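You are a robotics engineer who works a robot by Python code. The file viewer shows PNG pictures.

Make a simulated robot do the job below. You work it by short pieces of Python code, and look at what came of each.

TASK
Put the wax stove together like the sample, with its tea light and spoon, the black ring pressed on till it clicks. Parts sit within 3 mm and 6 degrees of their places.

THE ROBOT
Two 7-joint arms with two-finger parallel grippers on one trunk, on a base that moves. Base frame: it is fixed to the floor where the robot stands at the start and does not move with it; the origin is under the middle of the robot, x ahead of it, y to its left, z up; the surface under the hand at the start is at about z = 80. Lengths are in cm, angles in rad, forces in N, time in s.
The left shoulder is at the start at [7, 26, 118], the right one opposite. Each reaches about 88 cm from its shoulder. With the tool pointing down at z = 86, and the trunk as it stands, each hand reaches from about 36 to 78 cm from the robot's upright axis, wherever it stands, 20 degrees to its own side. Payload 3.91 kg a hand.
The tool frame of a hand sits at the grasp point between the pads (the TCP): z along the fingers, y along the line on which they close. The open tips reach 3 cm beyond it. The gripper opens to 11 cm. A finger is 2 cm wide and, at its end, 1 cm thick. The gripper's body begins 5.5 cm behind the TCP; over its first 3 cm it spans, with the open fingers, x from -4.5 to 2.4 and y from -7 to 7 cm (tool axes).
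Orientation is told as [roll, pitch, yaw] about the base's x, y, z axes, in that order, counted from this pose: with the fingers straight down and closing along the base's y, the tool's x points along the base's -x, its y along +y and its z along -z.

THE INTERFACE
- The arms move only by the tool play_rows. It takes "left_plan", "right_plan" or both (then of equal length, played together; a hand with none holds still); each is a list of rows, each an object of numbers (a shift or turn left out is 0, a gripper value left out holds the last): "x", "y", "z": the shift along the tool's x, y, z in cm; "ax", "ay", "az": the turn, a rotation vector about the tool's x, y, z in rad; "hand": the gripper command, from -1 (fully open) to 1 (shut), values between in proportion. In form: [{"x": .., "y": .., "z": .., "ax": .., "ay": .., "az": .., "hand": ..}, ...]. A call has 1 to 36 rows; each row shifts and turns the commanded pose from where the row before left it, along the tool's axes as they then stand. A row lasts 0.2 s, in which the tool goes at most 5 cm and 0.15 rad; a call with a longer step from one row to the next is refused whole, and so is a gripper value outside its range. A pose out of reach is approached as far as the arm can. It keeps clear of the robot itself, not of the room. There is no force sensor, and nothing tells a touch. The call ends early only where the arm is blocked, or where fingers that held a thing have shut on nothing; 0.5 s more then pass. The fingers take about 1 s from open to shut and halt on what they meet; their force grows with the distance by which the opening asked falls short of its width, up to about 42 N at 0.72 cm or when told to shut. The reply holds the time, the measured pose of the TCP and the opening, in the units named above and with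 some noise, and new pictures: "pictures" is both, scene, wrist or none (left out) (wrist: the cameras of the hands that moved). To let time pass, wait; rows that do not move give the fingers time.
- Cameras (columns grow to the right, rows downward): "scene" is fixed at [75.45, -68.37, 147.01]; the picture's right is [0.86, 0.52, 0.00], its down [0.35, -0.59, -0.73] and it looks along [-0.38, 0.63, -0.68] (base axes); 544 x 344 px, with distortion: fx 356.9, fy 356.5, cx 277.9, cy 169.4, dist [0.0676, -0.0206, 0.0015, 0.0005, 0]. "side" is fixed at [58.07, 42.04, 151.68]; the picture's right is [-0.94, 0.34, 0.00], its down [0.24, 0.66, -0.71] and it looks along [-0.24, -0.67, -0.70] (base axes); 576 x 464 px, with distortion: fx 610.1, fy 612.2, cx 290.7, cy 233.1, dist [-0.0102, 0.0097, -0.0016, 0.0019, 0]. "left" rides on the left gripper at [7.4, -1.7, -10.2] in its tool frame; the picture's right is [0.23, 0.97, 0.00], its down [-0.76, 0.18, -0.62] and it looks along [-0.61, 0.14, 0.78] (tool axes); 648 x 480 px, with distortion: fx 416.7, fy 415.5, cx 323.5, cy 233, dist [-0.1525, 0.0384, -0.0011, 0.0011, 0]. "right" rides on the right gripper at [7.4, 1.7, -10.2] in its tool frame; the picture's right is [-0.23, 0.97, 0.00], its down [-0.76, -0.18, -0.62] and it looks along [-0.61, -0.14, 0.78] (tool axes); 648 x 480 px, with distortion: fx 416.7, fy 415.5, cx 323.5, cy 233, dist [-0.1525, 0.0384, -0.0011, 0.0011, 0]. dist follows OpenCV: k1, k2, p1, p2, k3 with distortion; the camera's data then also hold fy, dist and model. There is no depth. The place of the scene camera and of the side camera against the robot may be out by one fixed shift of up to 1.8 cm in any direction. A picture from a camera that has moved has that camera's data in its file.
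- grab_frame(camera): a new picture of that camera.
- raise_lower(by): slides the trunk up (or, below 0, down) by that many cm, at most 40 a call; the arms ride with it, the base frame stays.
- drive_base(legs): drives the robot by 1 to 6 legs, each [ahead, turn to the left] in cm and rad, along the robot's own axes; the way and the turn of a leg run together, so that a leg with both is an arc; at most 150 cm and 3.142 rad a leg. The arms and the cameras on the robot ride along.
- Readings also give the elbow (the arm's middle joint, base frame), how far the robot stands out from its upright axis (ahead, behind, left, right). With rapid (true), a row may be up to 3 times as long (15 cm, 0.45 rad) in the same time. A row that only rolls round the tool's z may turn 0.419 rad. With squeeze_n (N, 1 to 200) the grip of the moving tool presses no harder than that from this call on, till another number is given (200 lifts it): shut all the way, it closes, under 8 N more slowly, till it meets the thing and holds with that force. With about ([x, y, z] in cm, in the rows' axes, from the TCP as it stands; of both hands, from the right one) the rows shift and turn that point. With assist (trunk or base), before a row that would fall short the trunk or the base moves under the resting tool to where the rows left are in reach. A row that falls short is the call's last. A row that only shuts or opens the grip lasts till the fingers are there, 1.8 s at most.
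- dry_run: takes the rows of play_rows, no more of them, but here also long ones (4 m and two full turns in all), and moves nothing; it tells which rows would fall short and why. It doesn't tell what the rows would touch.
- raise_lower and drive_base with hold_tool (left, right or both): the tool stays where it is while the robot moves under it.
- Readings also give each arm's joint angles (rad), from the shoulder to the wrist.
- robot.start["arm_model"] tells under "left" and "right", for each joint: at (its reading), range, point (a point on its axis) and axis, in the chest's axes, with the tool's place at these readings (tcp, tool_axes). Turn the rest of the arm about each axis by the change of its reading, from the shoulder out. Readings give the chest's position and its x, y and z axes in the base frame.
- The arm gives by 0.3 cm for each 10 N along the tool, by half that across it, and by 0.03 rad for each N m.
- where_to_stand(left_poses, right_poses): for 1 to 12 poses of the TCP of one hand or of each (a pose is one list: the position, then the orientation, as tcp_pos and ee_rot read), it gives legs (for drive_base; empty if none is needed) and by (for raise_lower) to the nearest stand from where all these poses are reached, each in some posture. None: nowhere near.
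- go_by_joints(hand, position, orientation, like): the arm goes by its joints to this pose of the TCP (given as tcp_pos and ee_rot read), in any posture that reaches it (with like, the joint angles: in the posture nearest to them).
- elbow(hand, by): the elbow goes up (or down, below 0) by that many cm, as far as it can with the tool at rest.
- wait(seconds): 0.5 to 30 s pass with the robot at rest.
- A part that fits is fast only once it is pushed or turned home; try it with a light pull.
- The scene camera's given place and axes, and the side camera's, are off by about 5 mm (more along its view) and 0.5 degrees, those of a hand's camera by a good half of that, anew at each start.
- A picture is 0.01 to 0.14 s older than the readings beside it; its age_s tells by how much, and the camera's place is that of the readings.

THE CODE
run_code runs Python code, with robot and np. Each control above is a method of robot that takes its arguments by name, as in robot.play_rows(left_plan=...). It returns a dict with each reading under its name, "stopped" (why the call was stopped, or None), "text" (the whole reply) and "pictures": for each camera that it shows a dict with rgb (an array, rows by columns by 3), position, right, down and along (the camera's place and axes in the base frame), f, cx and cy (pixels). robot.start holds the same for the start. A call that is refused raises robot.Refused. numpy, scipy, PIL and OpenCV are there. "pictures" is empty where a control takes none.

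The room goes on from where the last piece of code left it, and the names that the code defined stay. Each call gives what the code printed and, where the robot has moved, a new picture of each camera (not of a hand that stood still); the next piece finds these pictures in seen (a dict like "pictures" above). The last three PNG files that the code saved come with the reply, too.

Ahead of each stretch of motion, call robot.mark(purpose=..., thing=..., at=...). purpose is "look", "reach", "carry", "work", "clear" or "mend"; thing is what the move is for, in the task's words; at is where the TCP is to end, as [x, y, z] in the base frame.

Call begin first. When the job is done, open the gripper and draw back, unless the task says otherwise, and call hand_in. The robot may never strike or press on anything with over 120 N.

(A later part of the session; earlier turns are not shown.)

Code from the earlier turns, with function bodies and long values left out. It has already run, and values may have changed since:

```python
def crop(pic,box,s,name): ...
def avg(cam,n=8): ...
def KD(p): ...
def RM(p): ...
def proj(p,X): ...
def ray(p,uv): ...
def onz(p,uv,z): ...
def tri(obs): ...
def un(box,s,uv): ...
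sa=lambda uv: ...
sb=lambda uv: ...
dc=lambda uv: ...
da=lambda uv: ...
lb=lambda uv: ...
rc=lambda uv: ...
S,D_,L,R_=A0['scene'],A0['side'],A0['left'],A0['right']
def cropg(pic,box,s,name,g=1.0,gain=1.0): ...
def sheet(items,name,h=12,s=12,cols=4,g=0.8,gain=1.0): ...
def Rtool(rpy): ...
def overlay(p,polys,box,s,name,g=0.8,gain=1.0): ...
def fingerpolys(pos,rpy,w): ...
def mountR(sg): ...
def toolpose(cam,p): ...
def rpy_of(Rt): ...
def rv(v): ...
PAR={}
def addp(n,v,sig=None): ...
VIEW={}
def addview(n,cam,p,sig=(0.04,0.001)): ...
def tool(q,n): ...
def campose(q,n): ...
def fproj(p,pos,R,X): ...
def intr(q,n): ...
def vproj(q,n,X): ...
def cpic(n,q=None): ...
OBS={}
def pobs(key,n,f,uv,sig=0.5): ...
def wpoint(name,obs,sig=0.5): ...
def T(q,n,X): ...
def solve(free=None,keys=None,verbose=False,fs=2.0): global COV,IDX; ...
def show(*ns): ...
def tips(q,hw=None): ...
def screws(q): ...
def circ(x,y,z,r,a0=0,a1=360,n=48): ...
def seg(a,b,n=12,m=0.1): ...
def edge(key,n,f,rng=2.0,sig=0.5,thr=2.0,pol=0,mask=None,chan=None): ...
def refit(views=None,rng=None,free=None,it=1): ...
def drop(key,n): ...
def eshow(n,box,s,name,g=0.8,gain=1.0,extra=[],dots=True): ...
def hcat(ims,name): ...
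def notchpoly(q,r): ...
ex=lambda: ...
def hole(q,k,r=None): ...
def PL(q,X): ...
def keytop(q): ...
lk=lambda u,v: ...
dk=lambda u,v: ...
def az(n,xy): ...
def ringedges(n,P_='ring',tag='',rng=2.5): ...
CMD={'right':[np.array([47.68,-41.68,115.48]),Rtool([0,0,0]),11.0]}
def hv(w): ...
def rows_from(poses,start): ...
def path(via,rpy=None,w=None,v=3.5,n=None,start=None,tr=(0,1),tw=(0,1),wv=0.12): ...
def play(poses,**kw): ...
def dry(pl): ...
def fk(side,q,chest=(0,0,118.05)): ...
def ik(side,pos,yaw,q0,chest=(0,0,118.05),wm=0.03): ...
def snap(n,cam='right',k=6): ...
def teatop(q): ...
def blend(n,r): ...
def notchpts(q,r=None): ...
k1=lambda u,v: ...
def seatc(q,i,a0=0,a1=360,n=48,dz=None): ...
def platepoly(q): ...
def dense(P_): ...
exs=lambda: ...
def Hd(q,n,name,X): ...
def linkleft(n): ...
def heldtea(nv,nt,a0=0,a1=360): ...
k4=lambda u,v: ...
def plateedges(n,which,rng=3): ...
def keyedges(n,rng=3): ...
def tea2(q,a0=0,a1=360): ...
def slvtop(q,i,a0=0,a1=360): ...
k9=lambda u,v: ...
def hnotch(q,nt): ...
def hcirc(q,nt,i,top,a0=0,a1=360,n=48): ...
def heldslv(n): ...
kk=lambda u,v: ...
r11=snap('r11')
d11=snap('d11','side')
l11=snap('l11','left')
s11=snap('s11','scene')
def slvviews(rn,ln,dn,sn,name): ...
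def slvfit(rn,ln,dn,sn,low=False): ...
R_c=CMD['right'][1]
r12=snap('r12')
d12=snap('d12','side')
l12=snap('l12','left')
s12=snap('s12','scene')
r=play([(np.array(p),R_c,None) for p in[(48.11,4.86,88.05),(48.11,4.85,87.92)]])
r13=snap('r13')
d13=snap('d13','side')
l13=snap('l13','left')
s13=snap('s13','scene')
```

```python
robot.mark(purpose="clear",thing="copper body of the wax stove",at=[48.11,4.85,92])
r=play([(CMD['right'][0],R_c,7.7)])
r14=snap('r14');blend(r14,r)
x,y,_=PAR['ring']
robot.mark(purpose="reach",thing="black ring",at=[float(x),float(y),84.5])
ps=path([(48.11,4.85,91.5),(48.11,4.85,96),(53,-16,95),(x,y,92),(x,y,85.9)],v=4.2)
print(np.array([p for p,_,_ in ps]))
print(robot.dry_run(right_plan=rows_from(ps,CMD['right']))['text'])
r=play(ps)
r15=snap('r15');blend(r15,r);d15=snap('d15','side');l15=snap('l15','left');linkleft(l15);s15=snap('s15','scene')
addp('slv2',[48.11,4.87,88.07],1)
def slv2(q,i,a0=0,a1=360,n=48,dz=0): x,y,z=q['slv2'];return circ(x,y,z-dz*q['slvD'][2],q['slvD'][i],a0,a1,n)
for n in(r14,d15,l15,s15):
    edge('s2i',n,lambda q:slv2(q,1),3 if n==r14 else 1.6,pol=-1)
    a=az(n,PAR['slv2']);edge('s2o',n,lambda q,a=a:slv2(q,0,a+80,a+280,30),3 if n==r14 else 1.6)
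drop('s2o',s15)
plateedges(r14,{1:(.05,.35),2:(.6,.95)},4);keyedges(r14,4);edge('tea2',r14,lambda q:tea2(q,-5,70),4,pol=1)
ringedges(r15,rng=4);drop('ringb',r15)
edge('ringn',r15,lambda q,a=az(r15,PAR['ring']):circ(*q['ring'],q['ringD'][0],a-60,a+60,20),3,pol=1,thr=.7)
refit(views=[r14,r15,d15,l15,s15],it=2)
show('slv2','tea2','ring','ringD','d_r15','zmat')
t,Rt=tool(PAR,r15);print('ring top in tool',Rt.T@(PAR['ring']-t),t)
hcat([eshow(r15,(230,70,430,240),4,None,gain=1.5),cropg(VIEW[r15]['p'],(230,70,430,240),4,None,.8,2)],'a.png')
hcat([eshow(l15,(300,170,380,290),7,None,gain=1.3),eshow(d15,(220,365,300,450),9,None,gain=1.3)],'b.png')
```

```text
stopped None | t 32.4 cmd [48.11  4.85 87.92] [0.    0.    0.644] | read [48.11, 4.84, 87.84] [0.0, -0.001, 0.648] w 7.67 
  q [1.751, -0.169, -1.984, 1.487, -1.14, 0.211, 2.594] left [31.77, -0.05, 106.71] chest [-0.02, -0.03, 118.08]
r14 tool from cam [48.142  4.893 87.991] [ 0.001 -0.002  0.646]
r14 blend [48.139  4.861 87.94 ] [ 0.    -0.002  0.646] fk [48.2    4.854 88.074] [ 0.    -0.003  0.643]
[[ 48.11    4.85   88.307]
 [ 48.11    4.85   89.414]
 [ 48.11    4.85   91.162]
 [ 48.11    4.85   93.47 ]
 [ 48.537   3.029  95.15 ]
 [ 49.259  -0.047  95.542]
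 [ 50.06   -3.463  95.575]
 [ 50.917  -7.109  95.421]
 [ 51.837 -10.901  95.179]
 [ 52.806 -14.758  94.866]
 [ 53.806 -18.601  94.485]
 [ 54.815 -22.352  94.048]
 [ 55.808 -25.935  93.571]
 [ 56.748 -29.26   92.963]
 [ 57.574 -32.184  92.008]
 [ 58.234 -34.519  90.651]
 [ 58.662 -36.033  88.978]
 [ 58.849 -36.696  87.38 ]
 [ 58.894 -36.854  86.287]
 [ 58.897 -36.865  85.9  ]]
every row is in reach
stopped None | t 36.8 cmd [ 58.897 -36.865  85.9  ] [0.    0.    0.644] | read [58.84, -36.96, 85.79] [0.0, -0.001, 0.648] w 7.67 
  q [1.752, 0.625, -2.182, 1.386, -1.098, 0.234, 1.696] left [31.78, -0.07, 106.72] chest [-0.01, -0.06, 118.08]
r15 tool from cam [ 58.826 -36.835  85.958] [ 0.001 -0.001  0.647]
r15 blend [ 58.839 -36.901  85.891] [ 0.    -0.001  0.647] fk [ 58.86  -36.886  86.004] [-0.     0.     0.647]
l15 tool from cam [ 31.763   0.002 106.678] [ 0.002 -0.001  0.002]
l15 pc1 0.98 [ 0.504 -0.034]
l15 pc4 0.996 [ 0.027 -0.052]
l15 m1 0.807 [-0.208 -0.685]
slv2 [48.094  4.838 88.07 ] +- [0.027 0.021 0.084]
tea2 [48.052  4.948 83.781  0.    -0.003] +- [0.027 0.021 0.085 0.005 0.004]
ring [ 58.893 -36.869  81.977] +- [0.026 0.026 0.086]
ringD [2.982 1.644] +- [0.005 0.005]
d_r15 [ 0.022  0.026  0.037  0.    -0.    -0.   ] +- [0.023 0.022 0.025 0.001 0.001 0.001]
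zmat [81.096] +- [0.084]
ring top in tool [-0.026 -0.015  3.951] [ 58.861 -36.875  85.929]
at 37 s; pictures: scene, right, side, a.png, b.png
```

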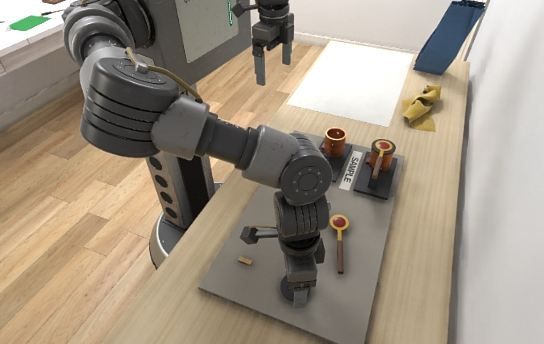

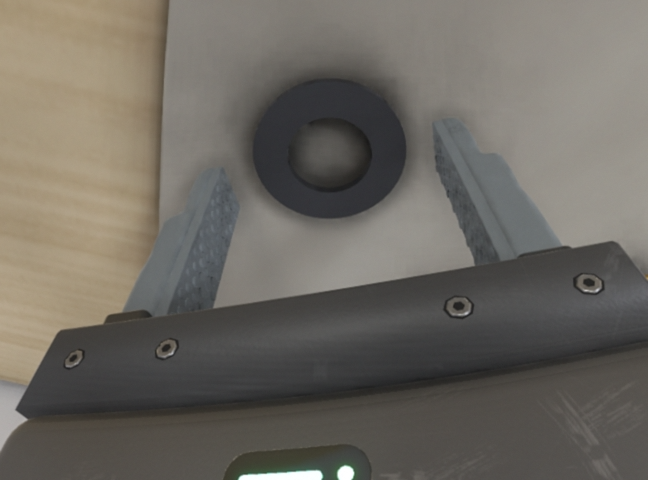

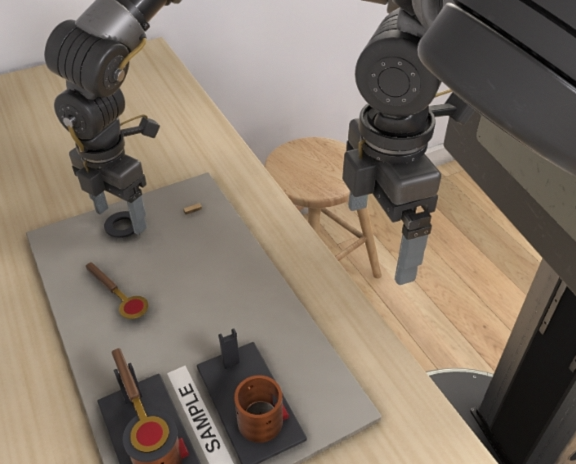

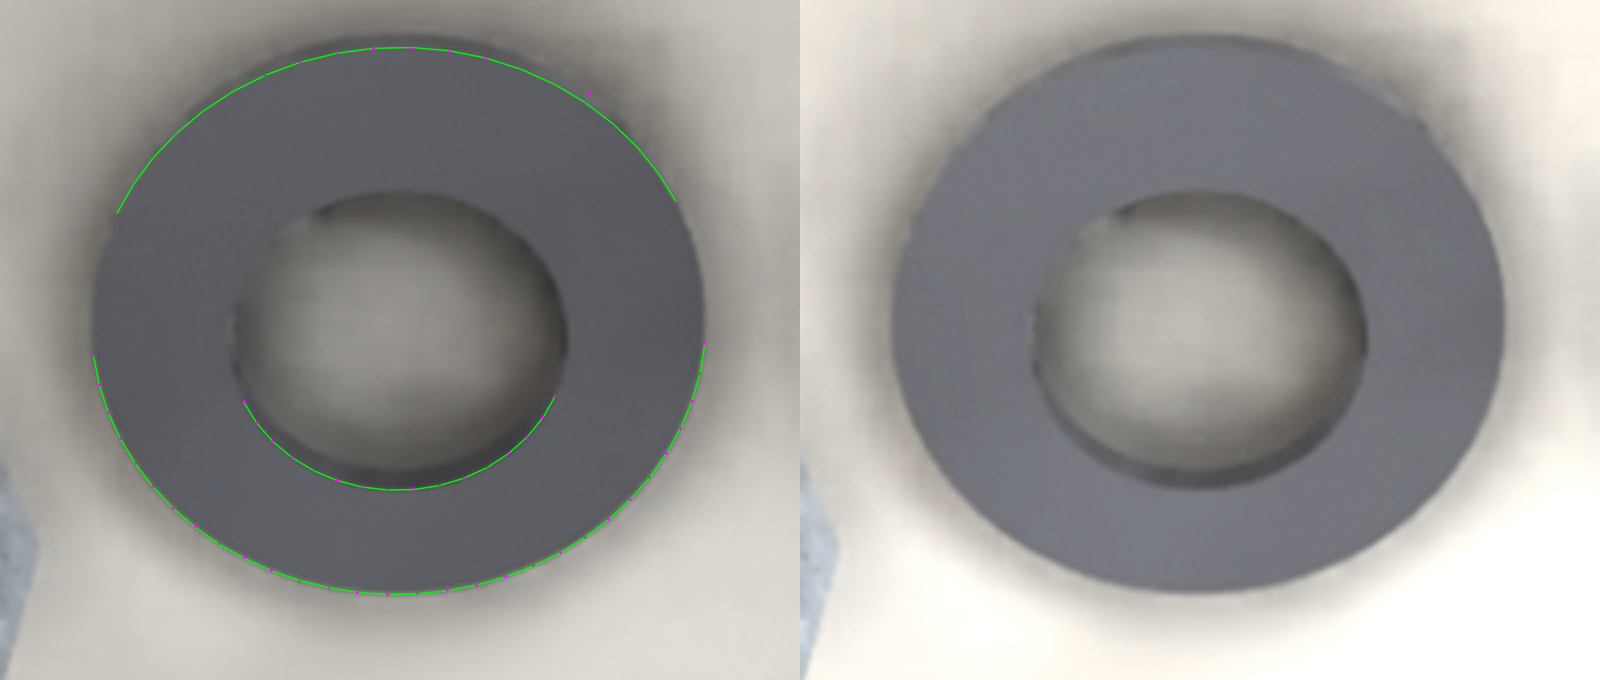

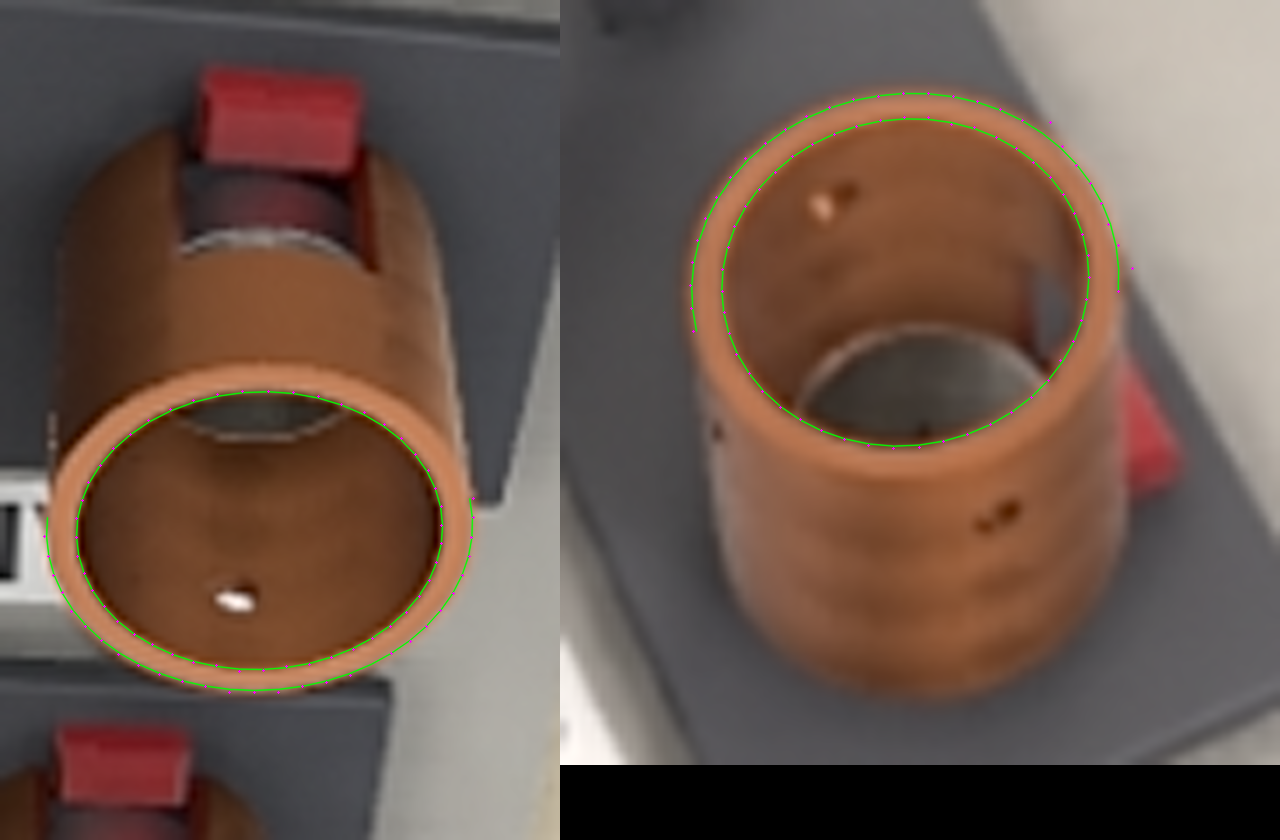

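```python
ps=path([(58.92,-36.86,84.4)],n=3);ps.append((ps[-1][0],ps[-1][1],0))
r=play(ps,squeeze_n=40)
r16=snap('r16');blend(r16,r);d16=snap('d16','side')
addp('hR',[0,0,2.45,0,0,0],np.array([.3,.04,.3,.02,.03,1e-4]))
def rcirc(q,nt,i,dz=0,a0=0,a1=360,n=24,h='hR'): return Hd(q,nt,h,circ(0,0,-dz*q['ringT'][0],q['ringD'][i],a0,a1,n))
def heldring(n,h='hR',pol=-1):
    edge('hro',n,lambda q:rcirc(q,n,0,0,-70,50,h=h),4,pol=pol)
    edge('hri',n,lambda q:rcirc(q,n,1,0,-70,45,h=h),3,pol=-1,thr=1)
    edge('hri2',n,lambda q:rcirc(q,n,1,0,110,225,h=h),3,thr=1)
    edge('hrn',n,lambda q:rcirc(q,n,0,0,135,200,12,h=h),2.5,pol=1,thr=.7)
heldring(r16)
OBS['ringonmat']=lambda q:(rcirc(q,r16,0,0,0,270,4)[:,2]-q['ring'][2])/.03
edge('hro',d16,lambda q:rcirc(q,r16,0,1,-50,40),2.5,pol=-1)
refit(views=[r16,d16],it=2,free=['hR','d_r16'])
show('hR','d_r16');print(Hd(PAR,r16,'hR',[0,0,0]))
hcat([eshow(r16,(230,80,430,250),4,None,gain=1.5),cropg(VIEW[r16]['p'],(230,80,430,250),4,None,.8,2)],'a.png')
```

```text
stopped None | t 38.9 cmd [ 58.92 -36.86  84.4 ] [0.    0.    0.644] | read [58.83, -36.93, 84.31] [0.0, 0.002, 0.646] w 5.81 
  q [1.719, 0.62, -2.18, 1.365, -1.079, 0.222, 1.689] left [31.77, -0.07, 106.72] chest [-0.03, -0.06, 118.08]
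r16 tool from cam [ 58.973 -36.729  84.408] [ 0.002 -0.003  0.646]
r16 blend [ 58.896 -36.857  84.382] [ 0.001 -0.     0.646] fk [ 58.91  -36.916  84.5  ] [ 0.001 -0.     0.645]
hR [ 0.039 -0.021  2.449 -0.002  0.004  0.   ] +- [0.014 0.006 0.025 0.004 0.004 0.   ]
d_r16 [ 0.016 -0.004  0.039  0.    -0.     0.   ] +- [0.023 0.03  0.026 0.001 0.001 0.001]
[[ 58.893 -36.899  81.972]]
at 39 s; pictures: scene, right, side, a.png
```

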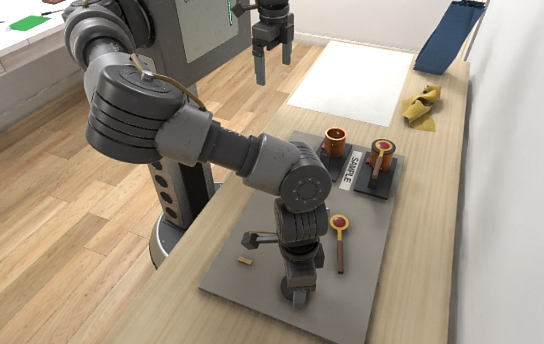

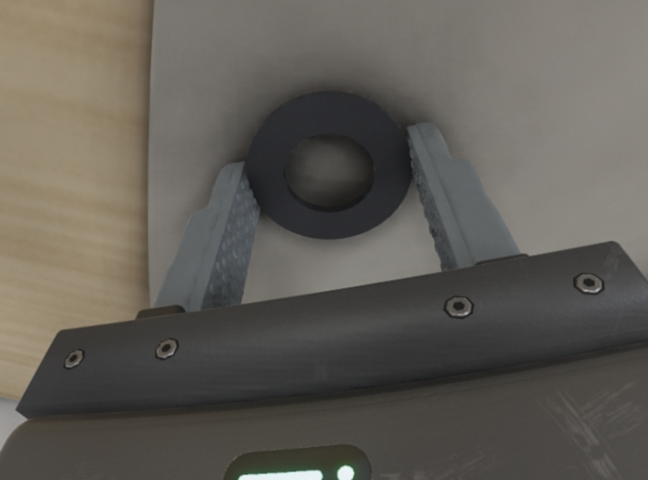

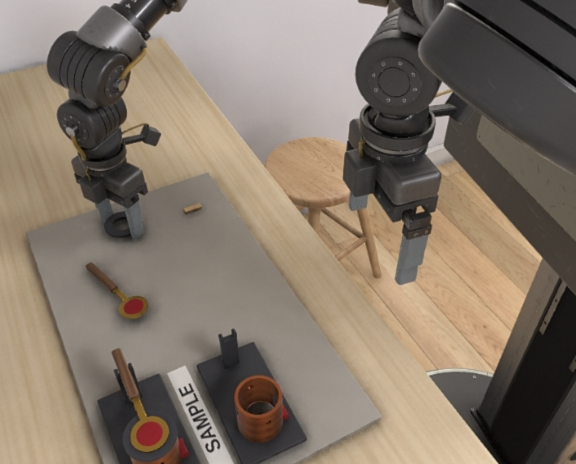

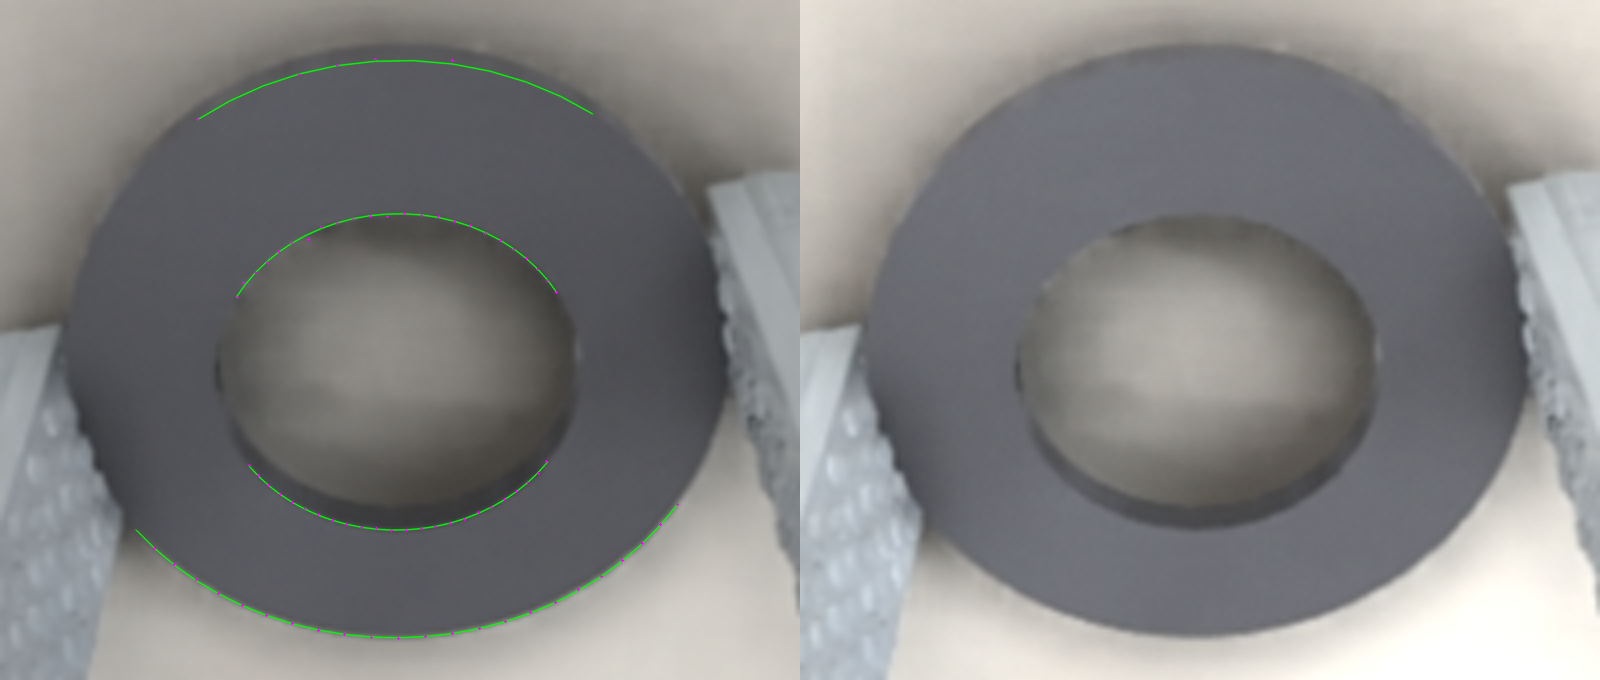

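```python
robot.mark(purpose="carry",thing="black ring",at=[48.1,4.8,90.92])
ps=path([(58.92,-36.86,92),(53,-16,95.5),(48.1,4.8,96.5),(48.1,4.8,93.5),(48.1,4.8,91.9)],v=4.0)
print(np.array([p for p,_,_ in ps]))
print(robot.dry_run(right_plan=rows_from(ps,CMD['right']))['text'])
r=play(ps)
def snap4(i,r):
    rn=snap('r%d'%i);blend(rn,r);dn=snap('d%d'%i,'side');ln=snap('l%d'%i,'left');linkleft(ln);sn=snap('s%d'%i,'scene');return rn,ln,dn,sn
V17=snap4(17,r)
def ringviews(V,name='v',h='hR'):
    rn,ln,dn,sn=V
    ee=[rcirc(PAR,rn,0,0,n=48,h=h),rcirc(PAR,rn,1,0,n=48,h=h)]
    hcat([eshow(rn,(235,20,425,250),4,None,gain=1.3,extra=ee),eshow(ln,(295,200,385,300),8,None,gain=1.3,extra=ee)],name+'1.png')
    hcat([cropg(VIEW[rn]['p'],(235,20,425,250),3,None,.8,1.6),cropg(VIEW[ln]['p'],(295,170,385,300),5,None,.8,1.6),cropg(VIEW[dn]['p'],(220,365,300,450),6,None,.8,1.5)],name+'2.png')
    hcat([eshow(dn,(220,365,300,450),9,None,gain=1.4,extra=ee),eshow(sn,(312,115,356,165),15,None,gain=1.2,extra=ee)],name+'3.png')
ringviews(V17)
```

```text
[[ 58.918 -36.853  84.774]
 [ 58.891 -36.759  85.839]
 [ 58.776 -36.352  87.471]
 [ 58.477 -35.299  89.404]
 [ 57.937 -33.395  91.217]
 [ 57.188 -30.756  92.604]
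 [ 56.298 -27.619  93.524]
 [ 55.327 -24.179  94.113]
 [ 54.337 -20.571  94.635]
 [ 53.353 -16.872  95.092]
 [ 52.397 -13.157  95.472]
 [ 51.487  -9.502  95.768]
 [ 50.641  -5.986  95.981]
 [ 49.864  -2.688  96.106]
 [ 49.157   0.312  96.108]
 [ 48.541   2.926  95.913]
 [ 48.1     4.799  95.033]
 [ 48.1     4.8    93.344]
 [ 48.1     4.8    92.274]
 [ 48.1     4.8    91.9  ]]
every row is in reach
stopped None | t 43.3 cmd [48.1  4.8 91.9] [0.    0.    0.644] | read [48.0, 4.98, 91.89] [-0.002, 0.002, 0.646] w 5.81 
  q [1.815, -0.154, -1.929, 1.517, -1.187, 0.262, 2.602] left [31.77, -0.03, 106.72] chest [0.12, 0.09, 118.02]
r17 tool from cam [48.044  4.943 91.983] [-0.    -0.002  0.647]
r17 blend [48.022  4.939 91.915] [-0.001  0.     0.647] fk [48.033  4.841 91.853] [-0.    -0.     0.647]
l17 tool from cam [ 31.753   0.038 106.677] [ 0.001 -0.001  0.002]
l17 pc1 0.999 [-0.012 -0.018]
l17 pc4 0.982 [-0.482 -0.033]
l17 m1 0.814 [-0.607 -0.291]
at 43 s; pictures: scene, right, side, v1.png, v2.png, v3.png
```

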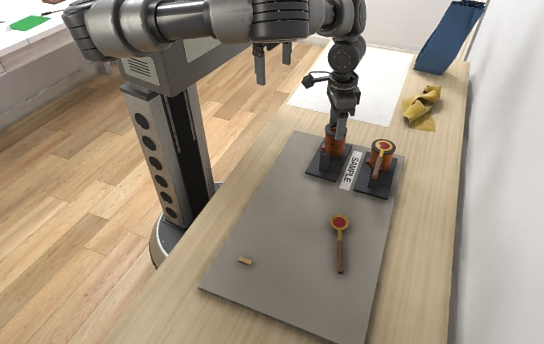

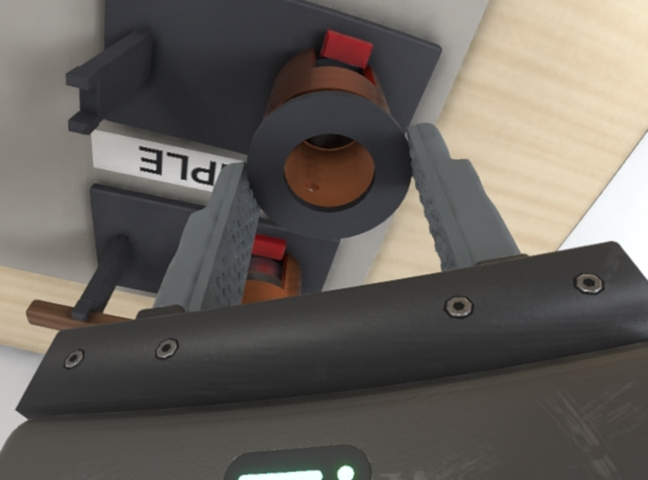

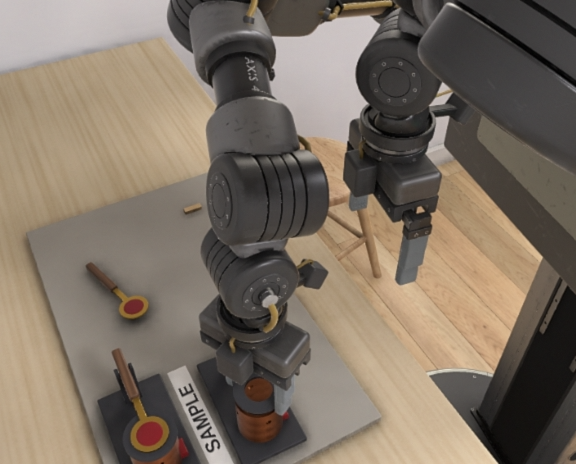

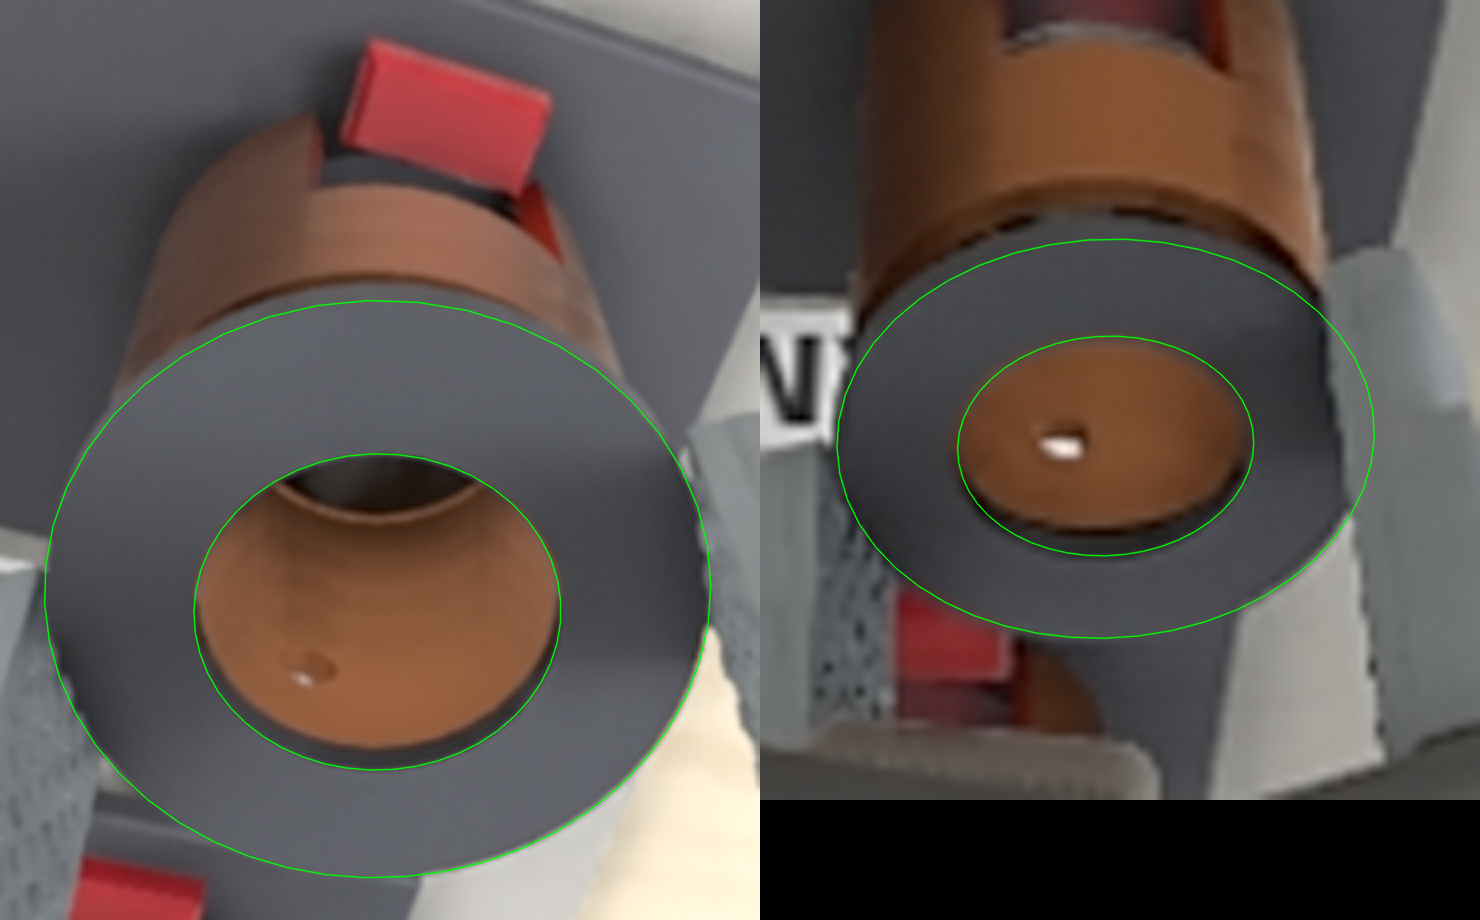

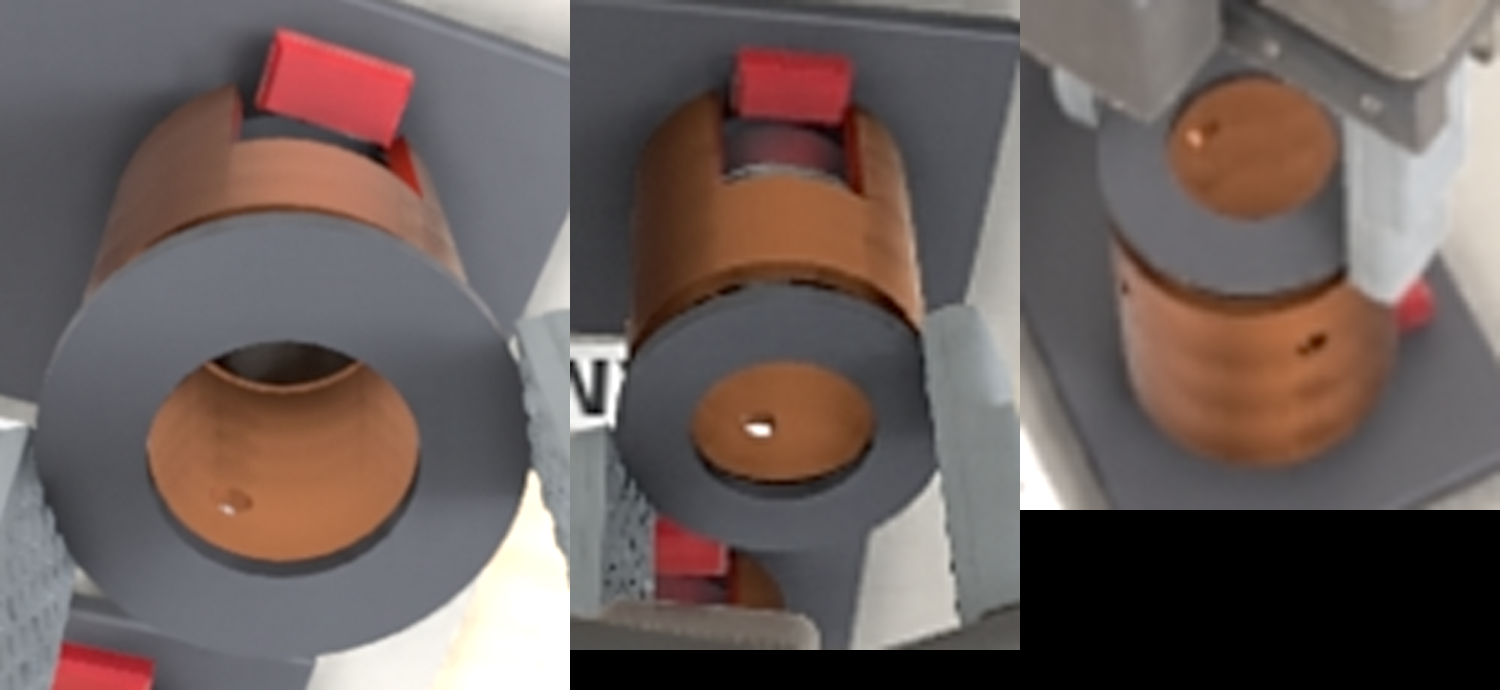

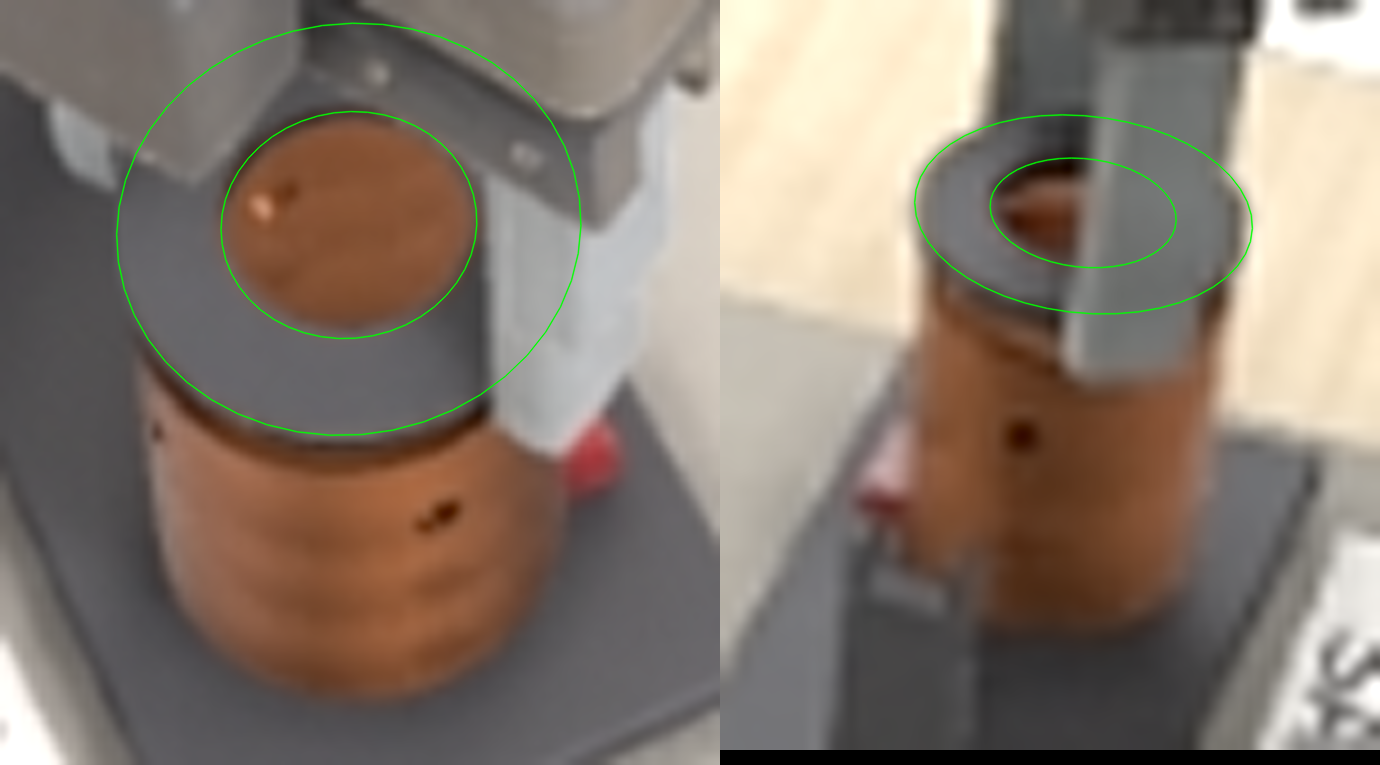

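```python
RB=[1,0,-1]
def ringfit(V,h='hR',full=True,top=False):
    rn,ln,dn,sn=V
    rc_=lambda *a:(lambda q:rcirc(q,rn,*a,h=h))
    edge('hri2',rn,rc_(1,0,95,140,10),4,chan=RB,pol=1);edge('hri3',rn,rc_(1,0,205,250,10),4,chan=RB,pol=1)
    edge('hrib',rn,rc_(1,1,-70,45),4,chan=[1,0,0],pol=1);edge('hri',rn,rc_(1,0,-60,35,16),3,pol=-1,thr=1)
    edge('hro',rn,rc_(0,0,0,55,14),4,pol=-1)
    plateedges(rn,{2:(.5,.95),3:(.05,.3),0:(.3,.5)},4);keyedges(rn,4)
    drop('pl3',rn);drop('pl0',rn)
    edge('pl1',rn,lambda q:(lambda P_:seg(P_[1]*.9+P_[2]*.1,P_[1]*.55+P_[2]*.45,12,0))(platepoly(q)),4,pol=-1,sig=.8)
    edge('tea2',rn,lambda q:tea2(q,5,55)[::2],4,pol=1)
    edge('hri2',ln,rc_(1,0,80,220),2.5,chan=[1,0,0],pol=1);edge('hrib',ln,rc_(1,1,-80,25),2.5,chan=[1,0,0],pol=1)
    edge('hro',ln,rc_(0,0,15,40,6),2.5,pol=-1);edge('hro2',ln,rc_(0,0,225,242,5),2.5,pol=-1)
    edge('hri2',dn,rc_(1,0,-30,110),2.5,chan=RB,pol=1);edge('hrib',dn,rc_(1,1,160,290),2.5,chan=RB,pol=1)
    edge('hro',dn,rc_(0,0,-5,75,14),2,pol=1)
    edge('hro',sn,rc_(0,0,110,165,8),2,pol=-1)
    if top: edge('s2o',rn,lambda q:slv2(q,0,175,235,14),3,pol=-1)
    fr=['d_'+rn,'d_'+ln]+([h] if h!='hR' else [])
    refit(views=V,it=3,free=fr)
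    if full: refit(views=V,rng=2)
    show('d_'+rn,h,'slv2')
    b=Hd(PAR,rn,h,[[0,0,0],[0,0,1]]);print('ring top',b[0],'normal',b[1]-b[0],'off',b[0]-PAR['slv2'],'tool',tool(PAR,rn)[0])
ringfit(V17,top=True);ringviews(V17)
```

```text
d_r17 [ 0.022 -0.034  0.017  0.001  0.    -0.   ] +- [0.015 0.015 0.022 0.001 0.001 0.001]
hR [ 0.06  -0.013  2.401 -0.003  0.012  0.   ] +- [0.027 0.01  0.081 0.003 0.003 0.   ]
slv2 [48.098  4.844 88.059] +- [0.026 0.02  0.081]
ring top [48.004  4.858 89.532] normal [0.007 0.01  1.   ] off [-0.094  0.014  1.473] tool [48.044  4.905 91.933]
at 43 s; pictures: v1.png, v2.png, v3.png
```

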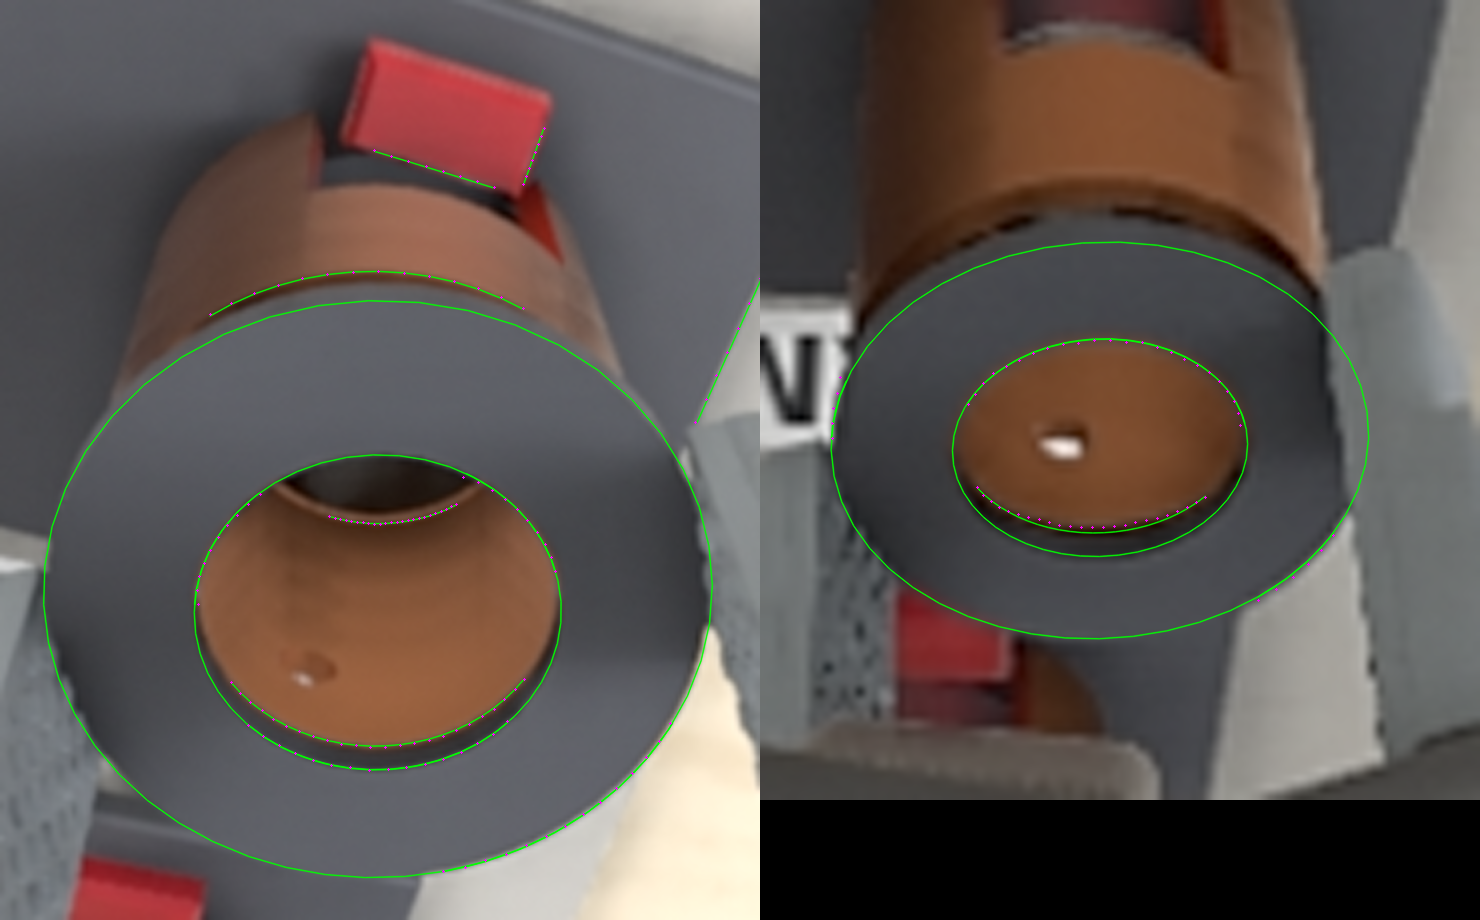

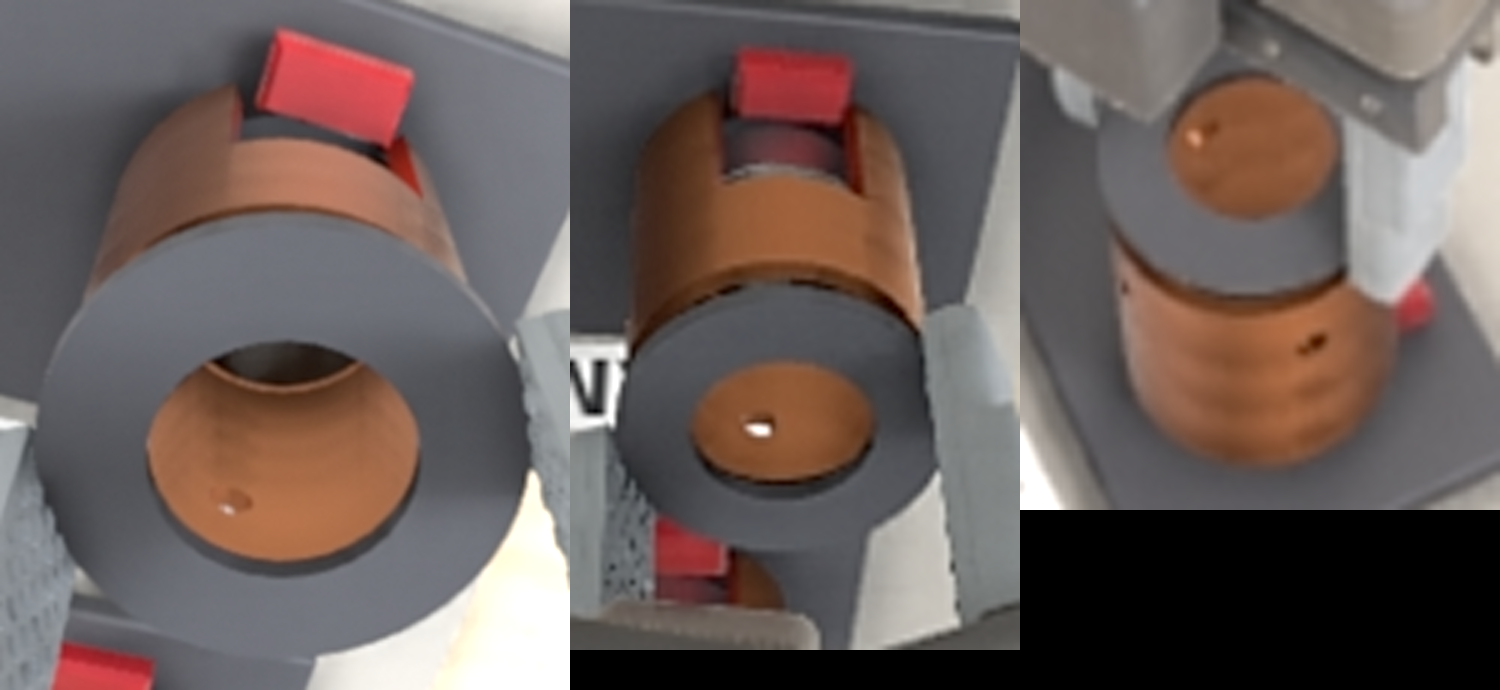

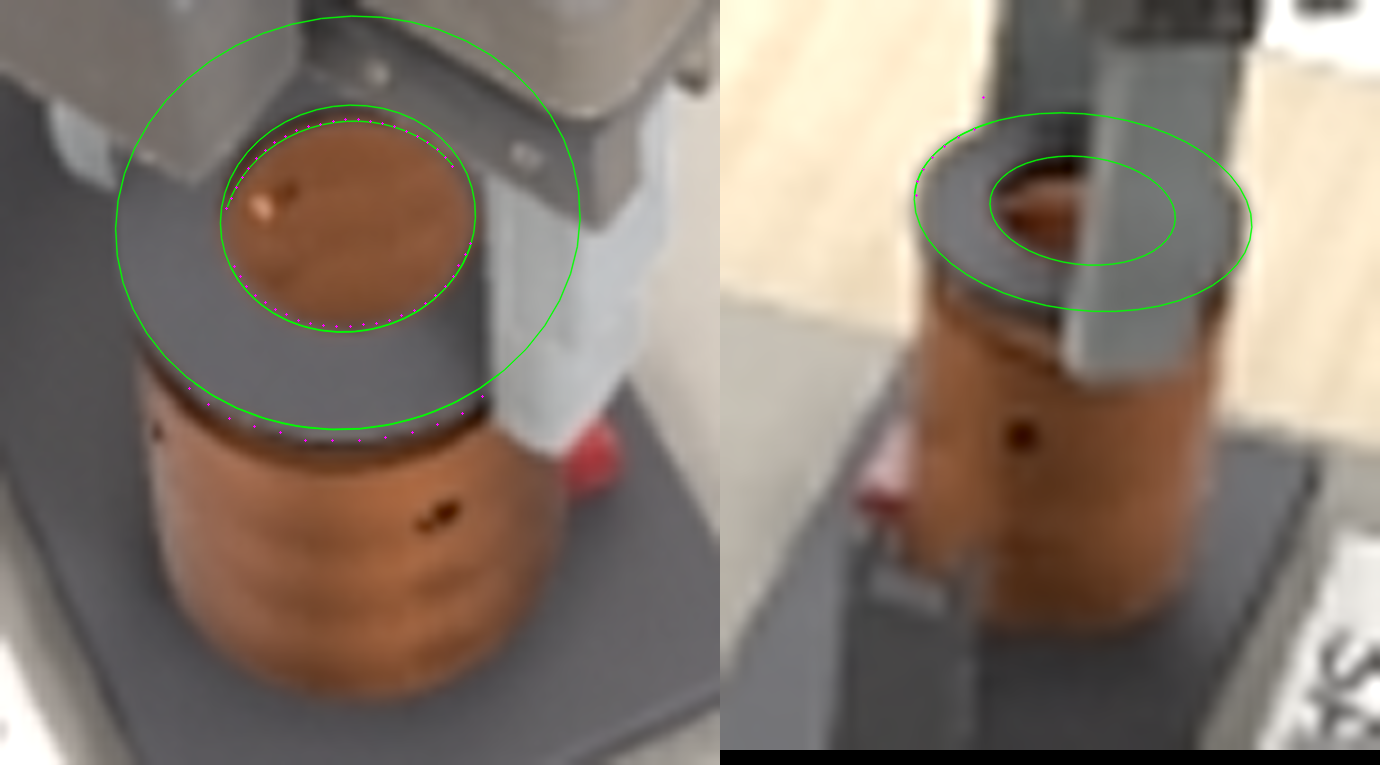

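```python
_rf=ringfit
def ringfit(V,h='hR',full=True,top=False):
    rn,ln,dn,sn=V
    rc_=lambda *a:(lambda q:rcirc(q,rn,*a,h=h))
    edge('hri2',rn,rc_(1,0,95,140,10),4,chan=RB,pol=1);edge('hri3',rn,rc_(1,0,205,250,10),4,chan=RB,pol=1)
    edge('hrib',rn,rc_(1,1,-70,45),4,chan=[1,0,0],pol=1);edge('hri',rn,rc_(1,0,-60,35,16),3,pol=-1,thr=1)
    edge('hro',rn,rc_(0,0,10,55,14),4,pol=-1)
    plateedges(rn,{2:(.5,.95),1:(.1,.45)},4);keyedges(rn,4)
    edge('tea2',rn,lambda q:tea2(q,5,55)[::2],4,pol=1)
    edge('hri2',ln,rc_(1,0,80,220),2.5,chan=[1,0,0],pol=1,sig=.7);edge('hrib',ln,rc_(1,1,-80,25),2.5,chan=[1,0,0],pol=1,sig=.7)
    edge('hro',ln,rc_(0,0,15,40,6),2.5,pol=-1);edge('hro2',ln,rc_(0,0,225,242,5),2.5,pol=-1)
    edge('hri2',dn,rc_(1,0,-30,110),2.5,chan=RB,pol=1,sig=.7);edge('hrib',dn,rc_(1,1,160,290),2.5,chan=RB,pol=1,sig=.7)
    drop('hro',dn)
    edge('hro',sn,rc_(0,0,110,165,8),2,pol=-1)
    if top: edge('s2o',rn,lambda q:slv2(q,0,175,235,14),3,pol=-1)
    fr=['d_'+rn,'d_'+ln]+([h] if h!='hR' else [])
    refit(views=V,it=3,free=fr)
    if full: refit(views=V,rng=2)
    show('d_'+rn,h,'slv2')
    b=Hd(PAR,rn,h,[[0,0,0],[0,0,1]]);print('ring top',b[0],'normal',b[1]-b[0],'off',b[0]-PAR['slv2'],'tool',tool(PAR,rn)[0])
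ringfit(V17,top=True)
o=Hd(PAR,V17[0],'hR',[0,0,-.9])[0]-PAR['slv2'];print(o)
cx,cy=CMD['right'][0][:2]-0.8*o[:2];print(cx,cy)
r=play([(np.array(p),R_c,None) for p in[(cx,cy,91.7),(cx,cy,91.48),(cx,cy,91.28),(cx,cy,91.1)]])
V18=snap4(18,r);addp('hR18',PAR['hR'].copy(),np.array([.02,.01,.05,.01,.03,1e-4]));ringfit(V18,'hR18',full=False);ringviews(V18,h='hR18')
```

```text
d_r17 [ 0.015 -0.04   0.031  0.001  0.    -0.   ] +- [0.015 0.015 0.022 0.001 0.001 0.001]
hR [ 0.06  -0.013  2.405 -0.003  0.008  0.   ] +- [0.027 0.01  0.081 0.003 0.003 0.   ]
slv2 [48.097  4.845 88.055] +- [0.026 0.02  0.081]
ring top [47.998  4.853 89.541] normal [0.004 0.007 1.   ] off [-0.099  0.008  1.485] tool [48.037  4.9   91.946]
[-0.103  0.002  0.585]
48.182358433066604 4.798386872748101
stopped None | t 44.2 cmd [48.182  4.798 91.1  ] [0.    0.    0.644] | read [48.12, 4.71, 91.34] [-0.007, 0.001, 0.647] w 5.81 
  q [1.805, -0.157, -1.936, 1.508, -1.187, 0.255, 2.597] left [31.73, -0.07, 106.74] chest [0.07, 0.04, 118.04]
r18 tool from cam [48.204  5.006 91.389] [-0.004 -0.002  0.645]
r18 blend [48.161  4.823 91.355] [-0.006  0.     0.646] fk [48.176  4.755 91.328] [-0.004  0.002  0.645]
l18 tool from cam [ 31.708  -0.008 106.701] [ 0.002 -0.001  0.002]
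l18 pc1 0.991 [0.757 0.006]
l18 pc4 0.986 [-0.054  0.268]
l18 m1 0.748 [-0.565 -0.254]
d_r18 [ 0.003 -0.019  0.07   0.001 -0.001 -0.   ] +- [0.011 0.01  0.019 0.001 0.001 0.001]
hR18 [ 0.056 -0.014  2.39  -0.001  0.02   0.   ] +- [0.01  0.004 0.018 0.004 0.004 0.   ]
slv2 [48.097  4.845 88.055] +- 
ring top [48.137  4.752 89.035] normal [0.011 0.016 1.   ] off [ 0.04  -0.092  0.98 ] tool [48.164  4.804 91.425]
at 44 s; pictures: scene, right, side, v1.png, v2.png, v3.png
```

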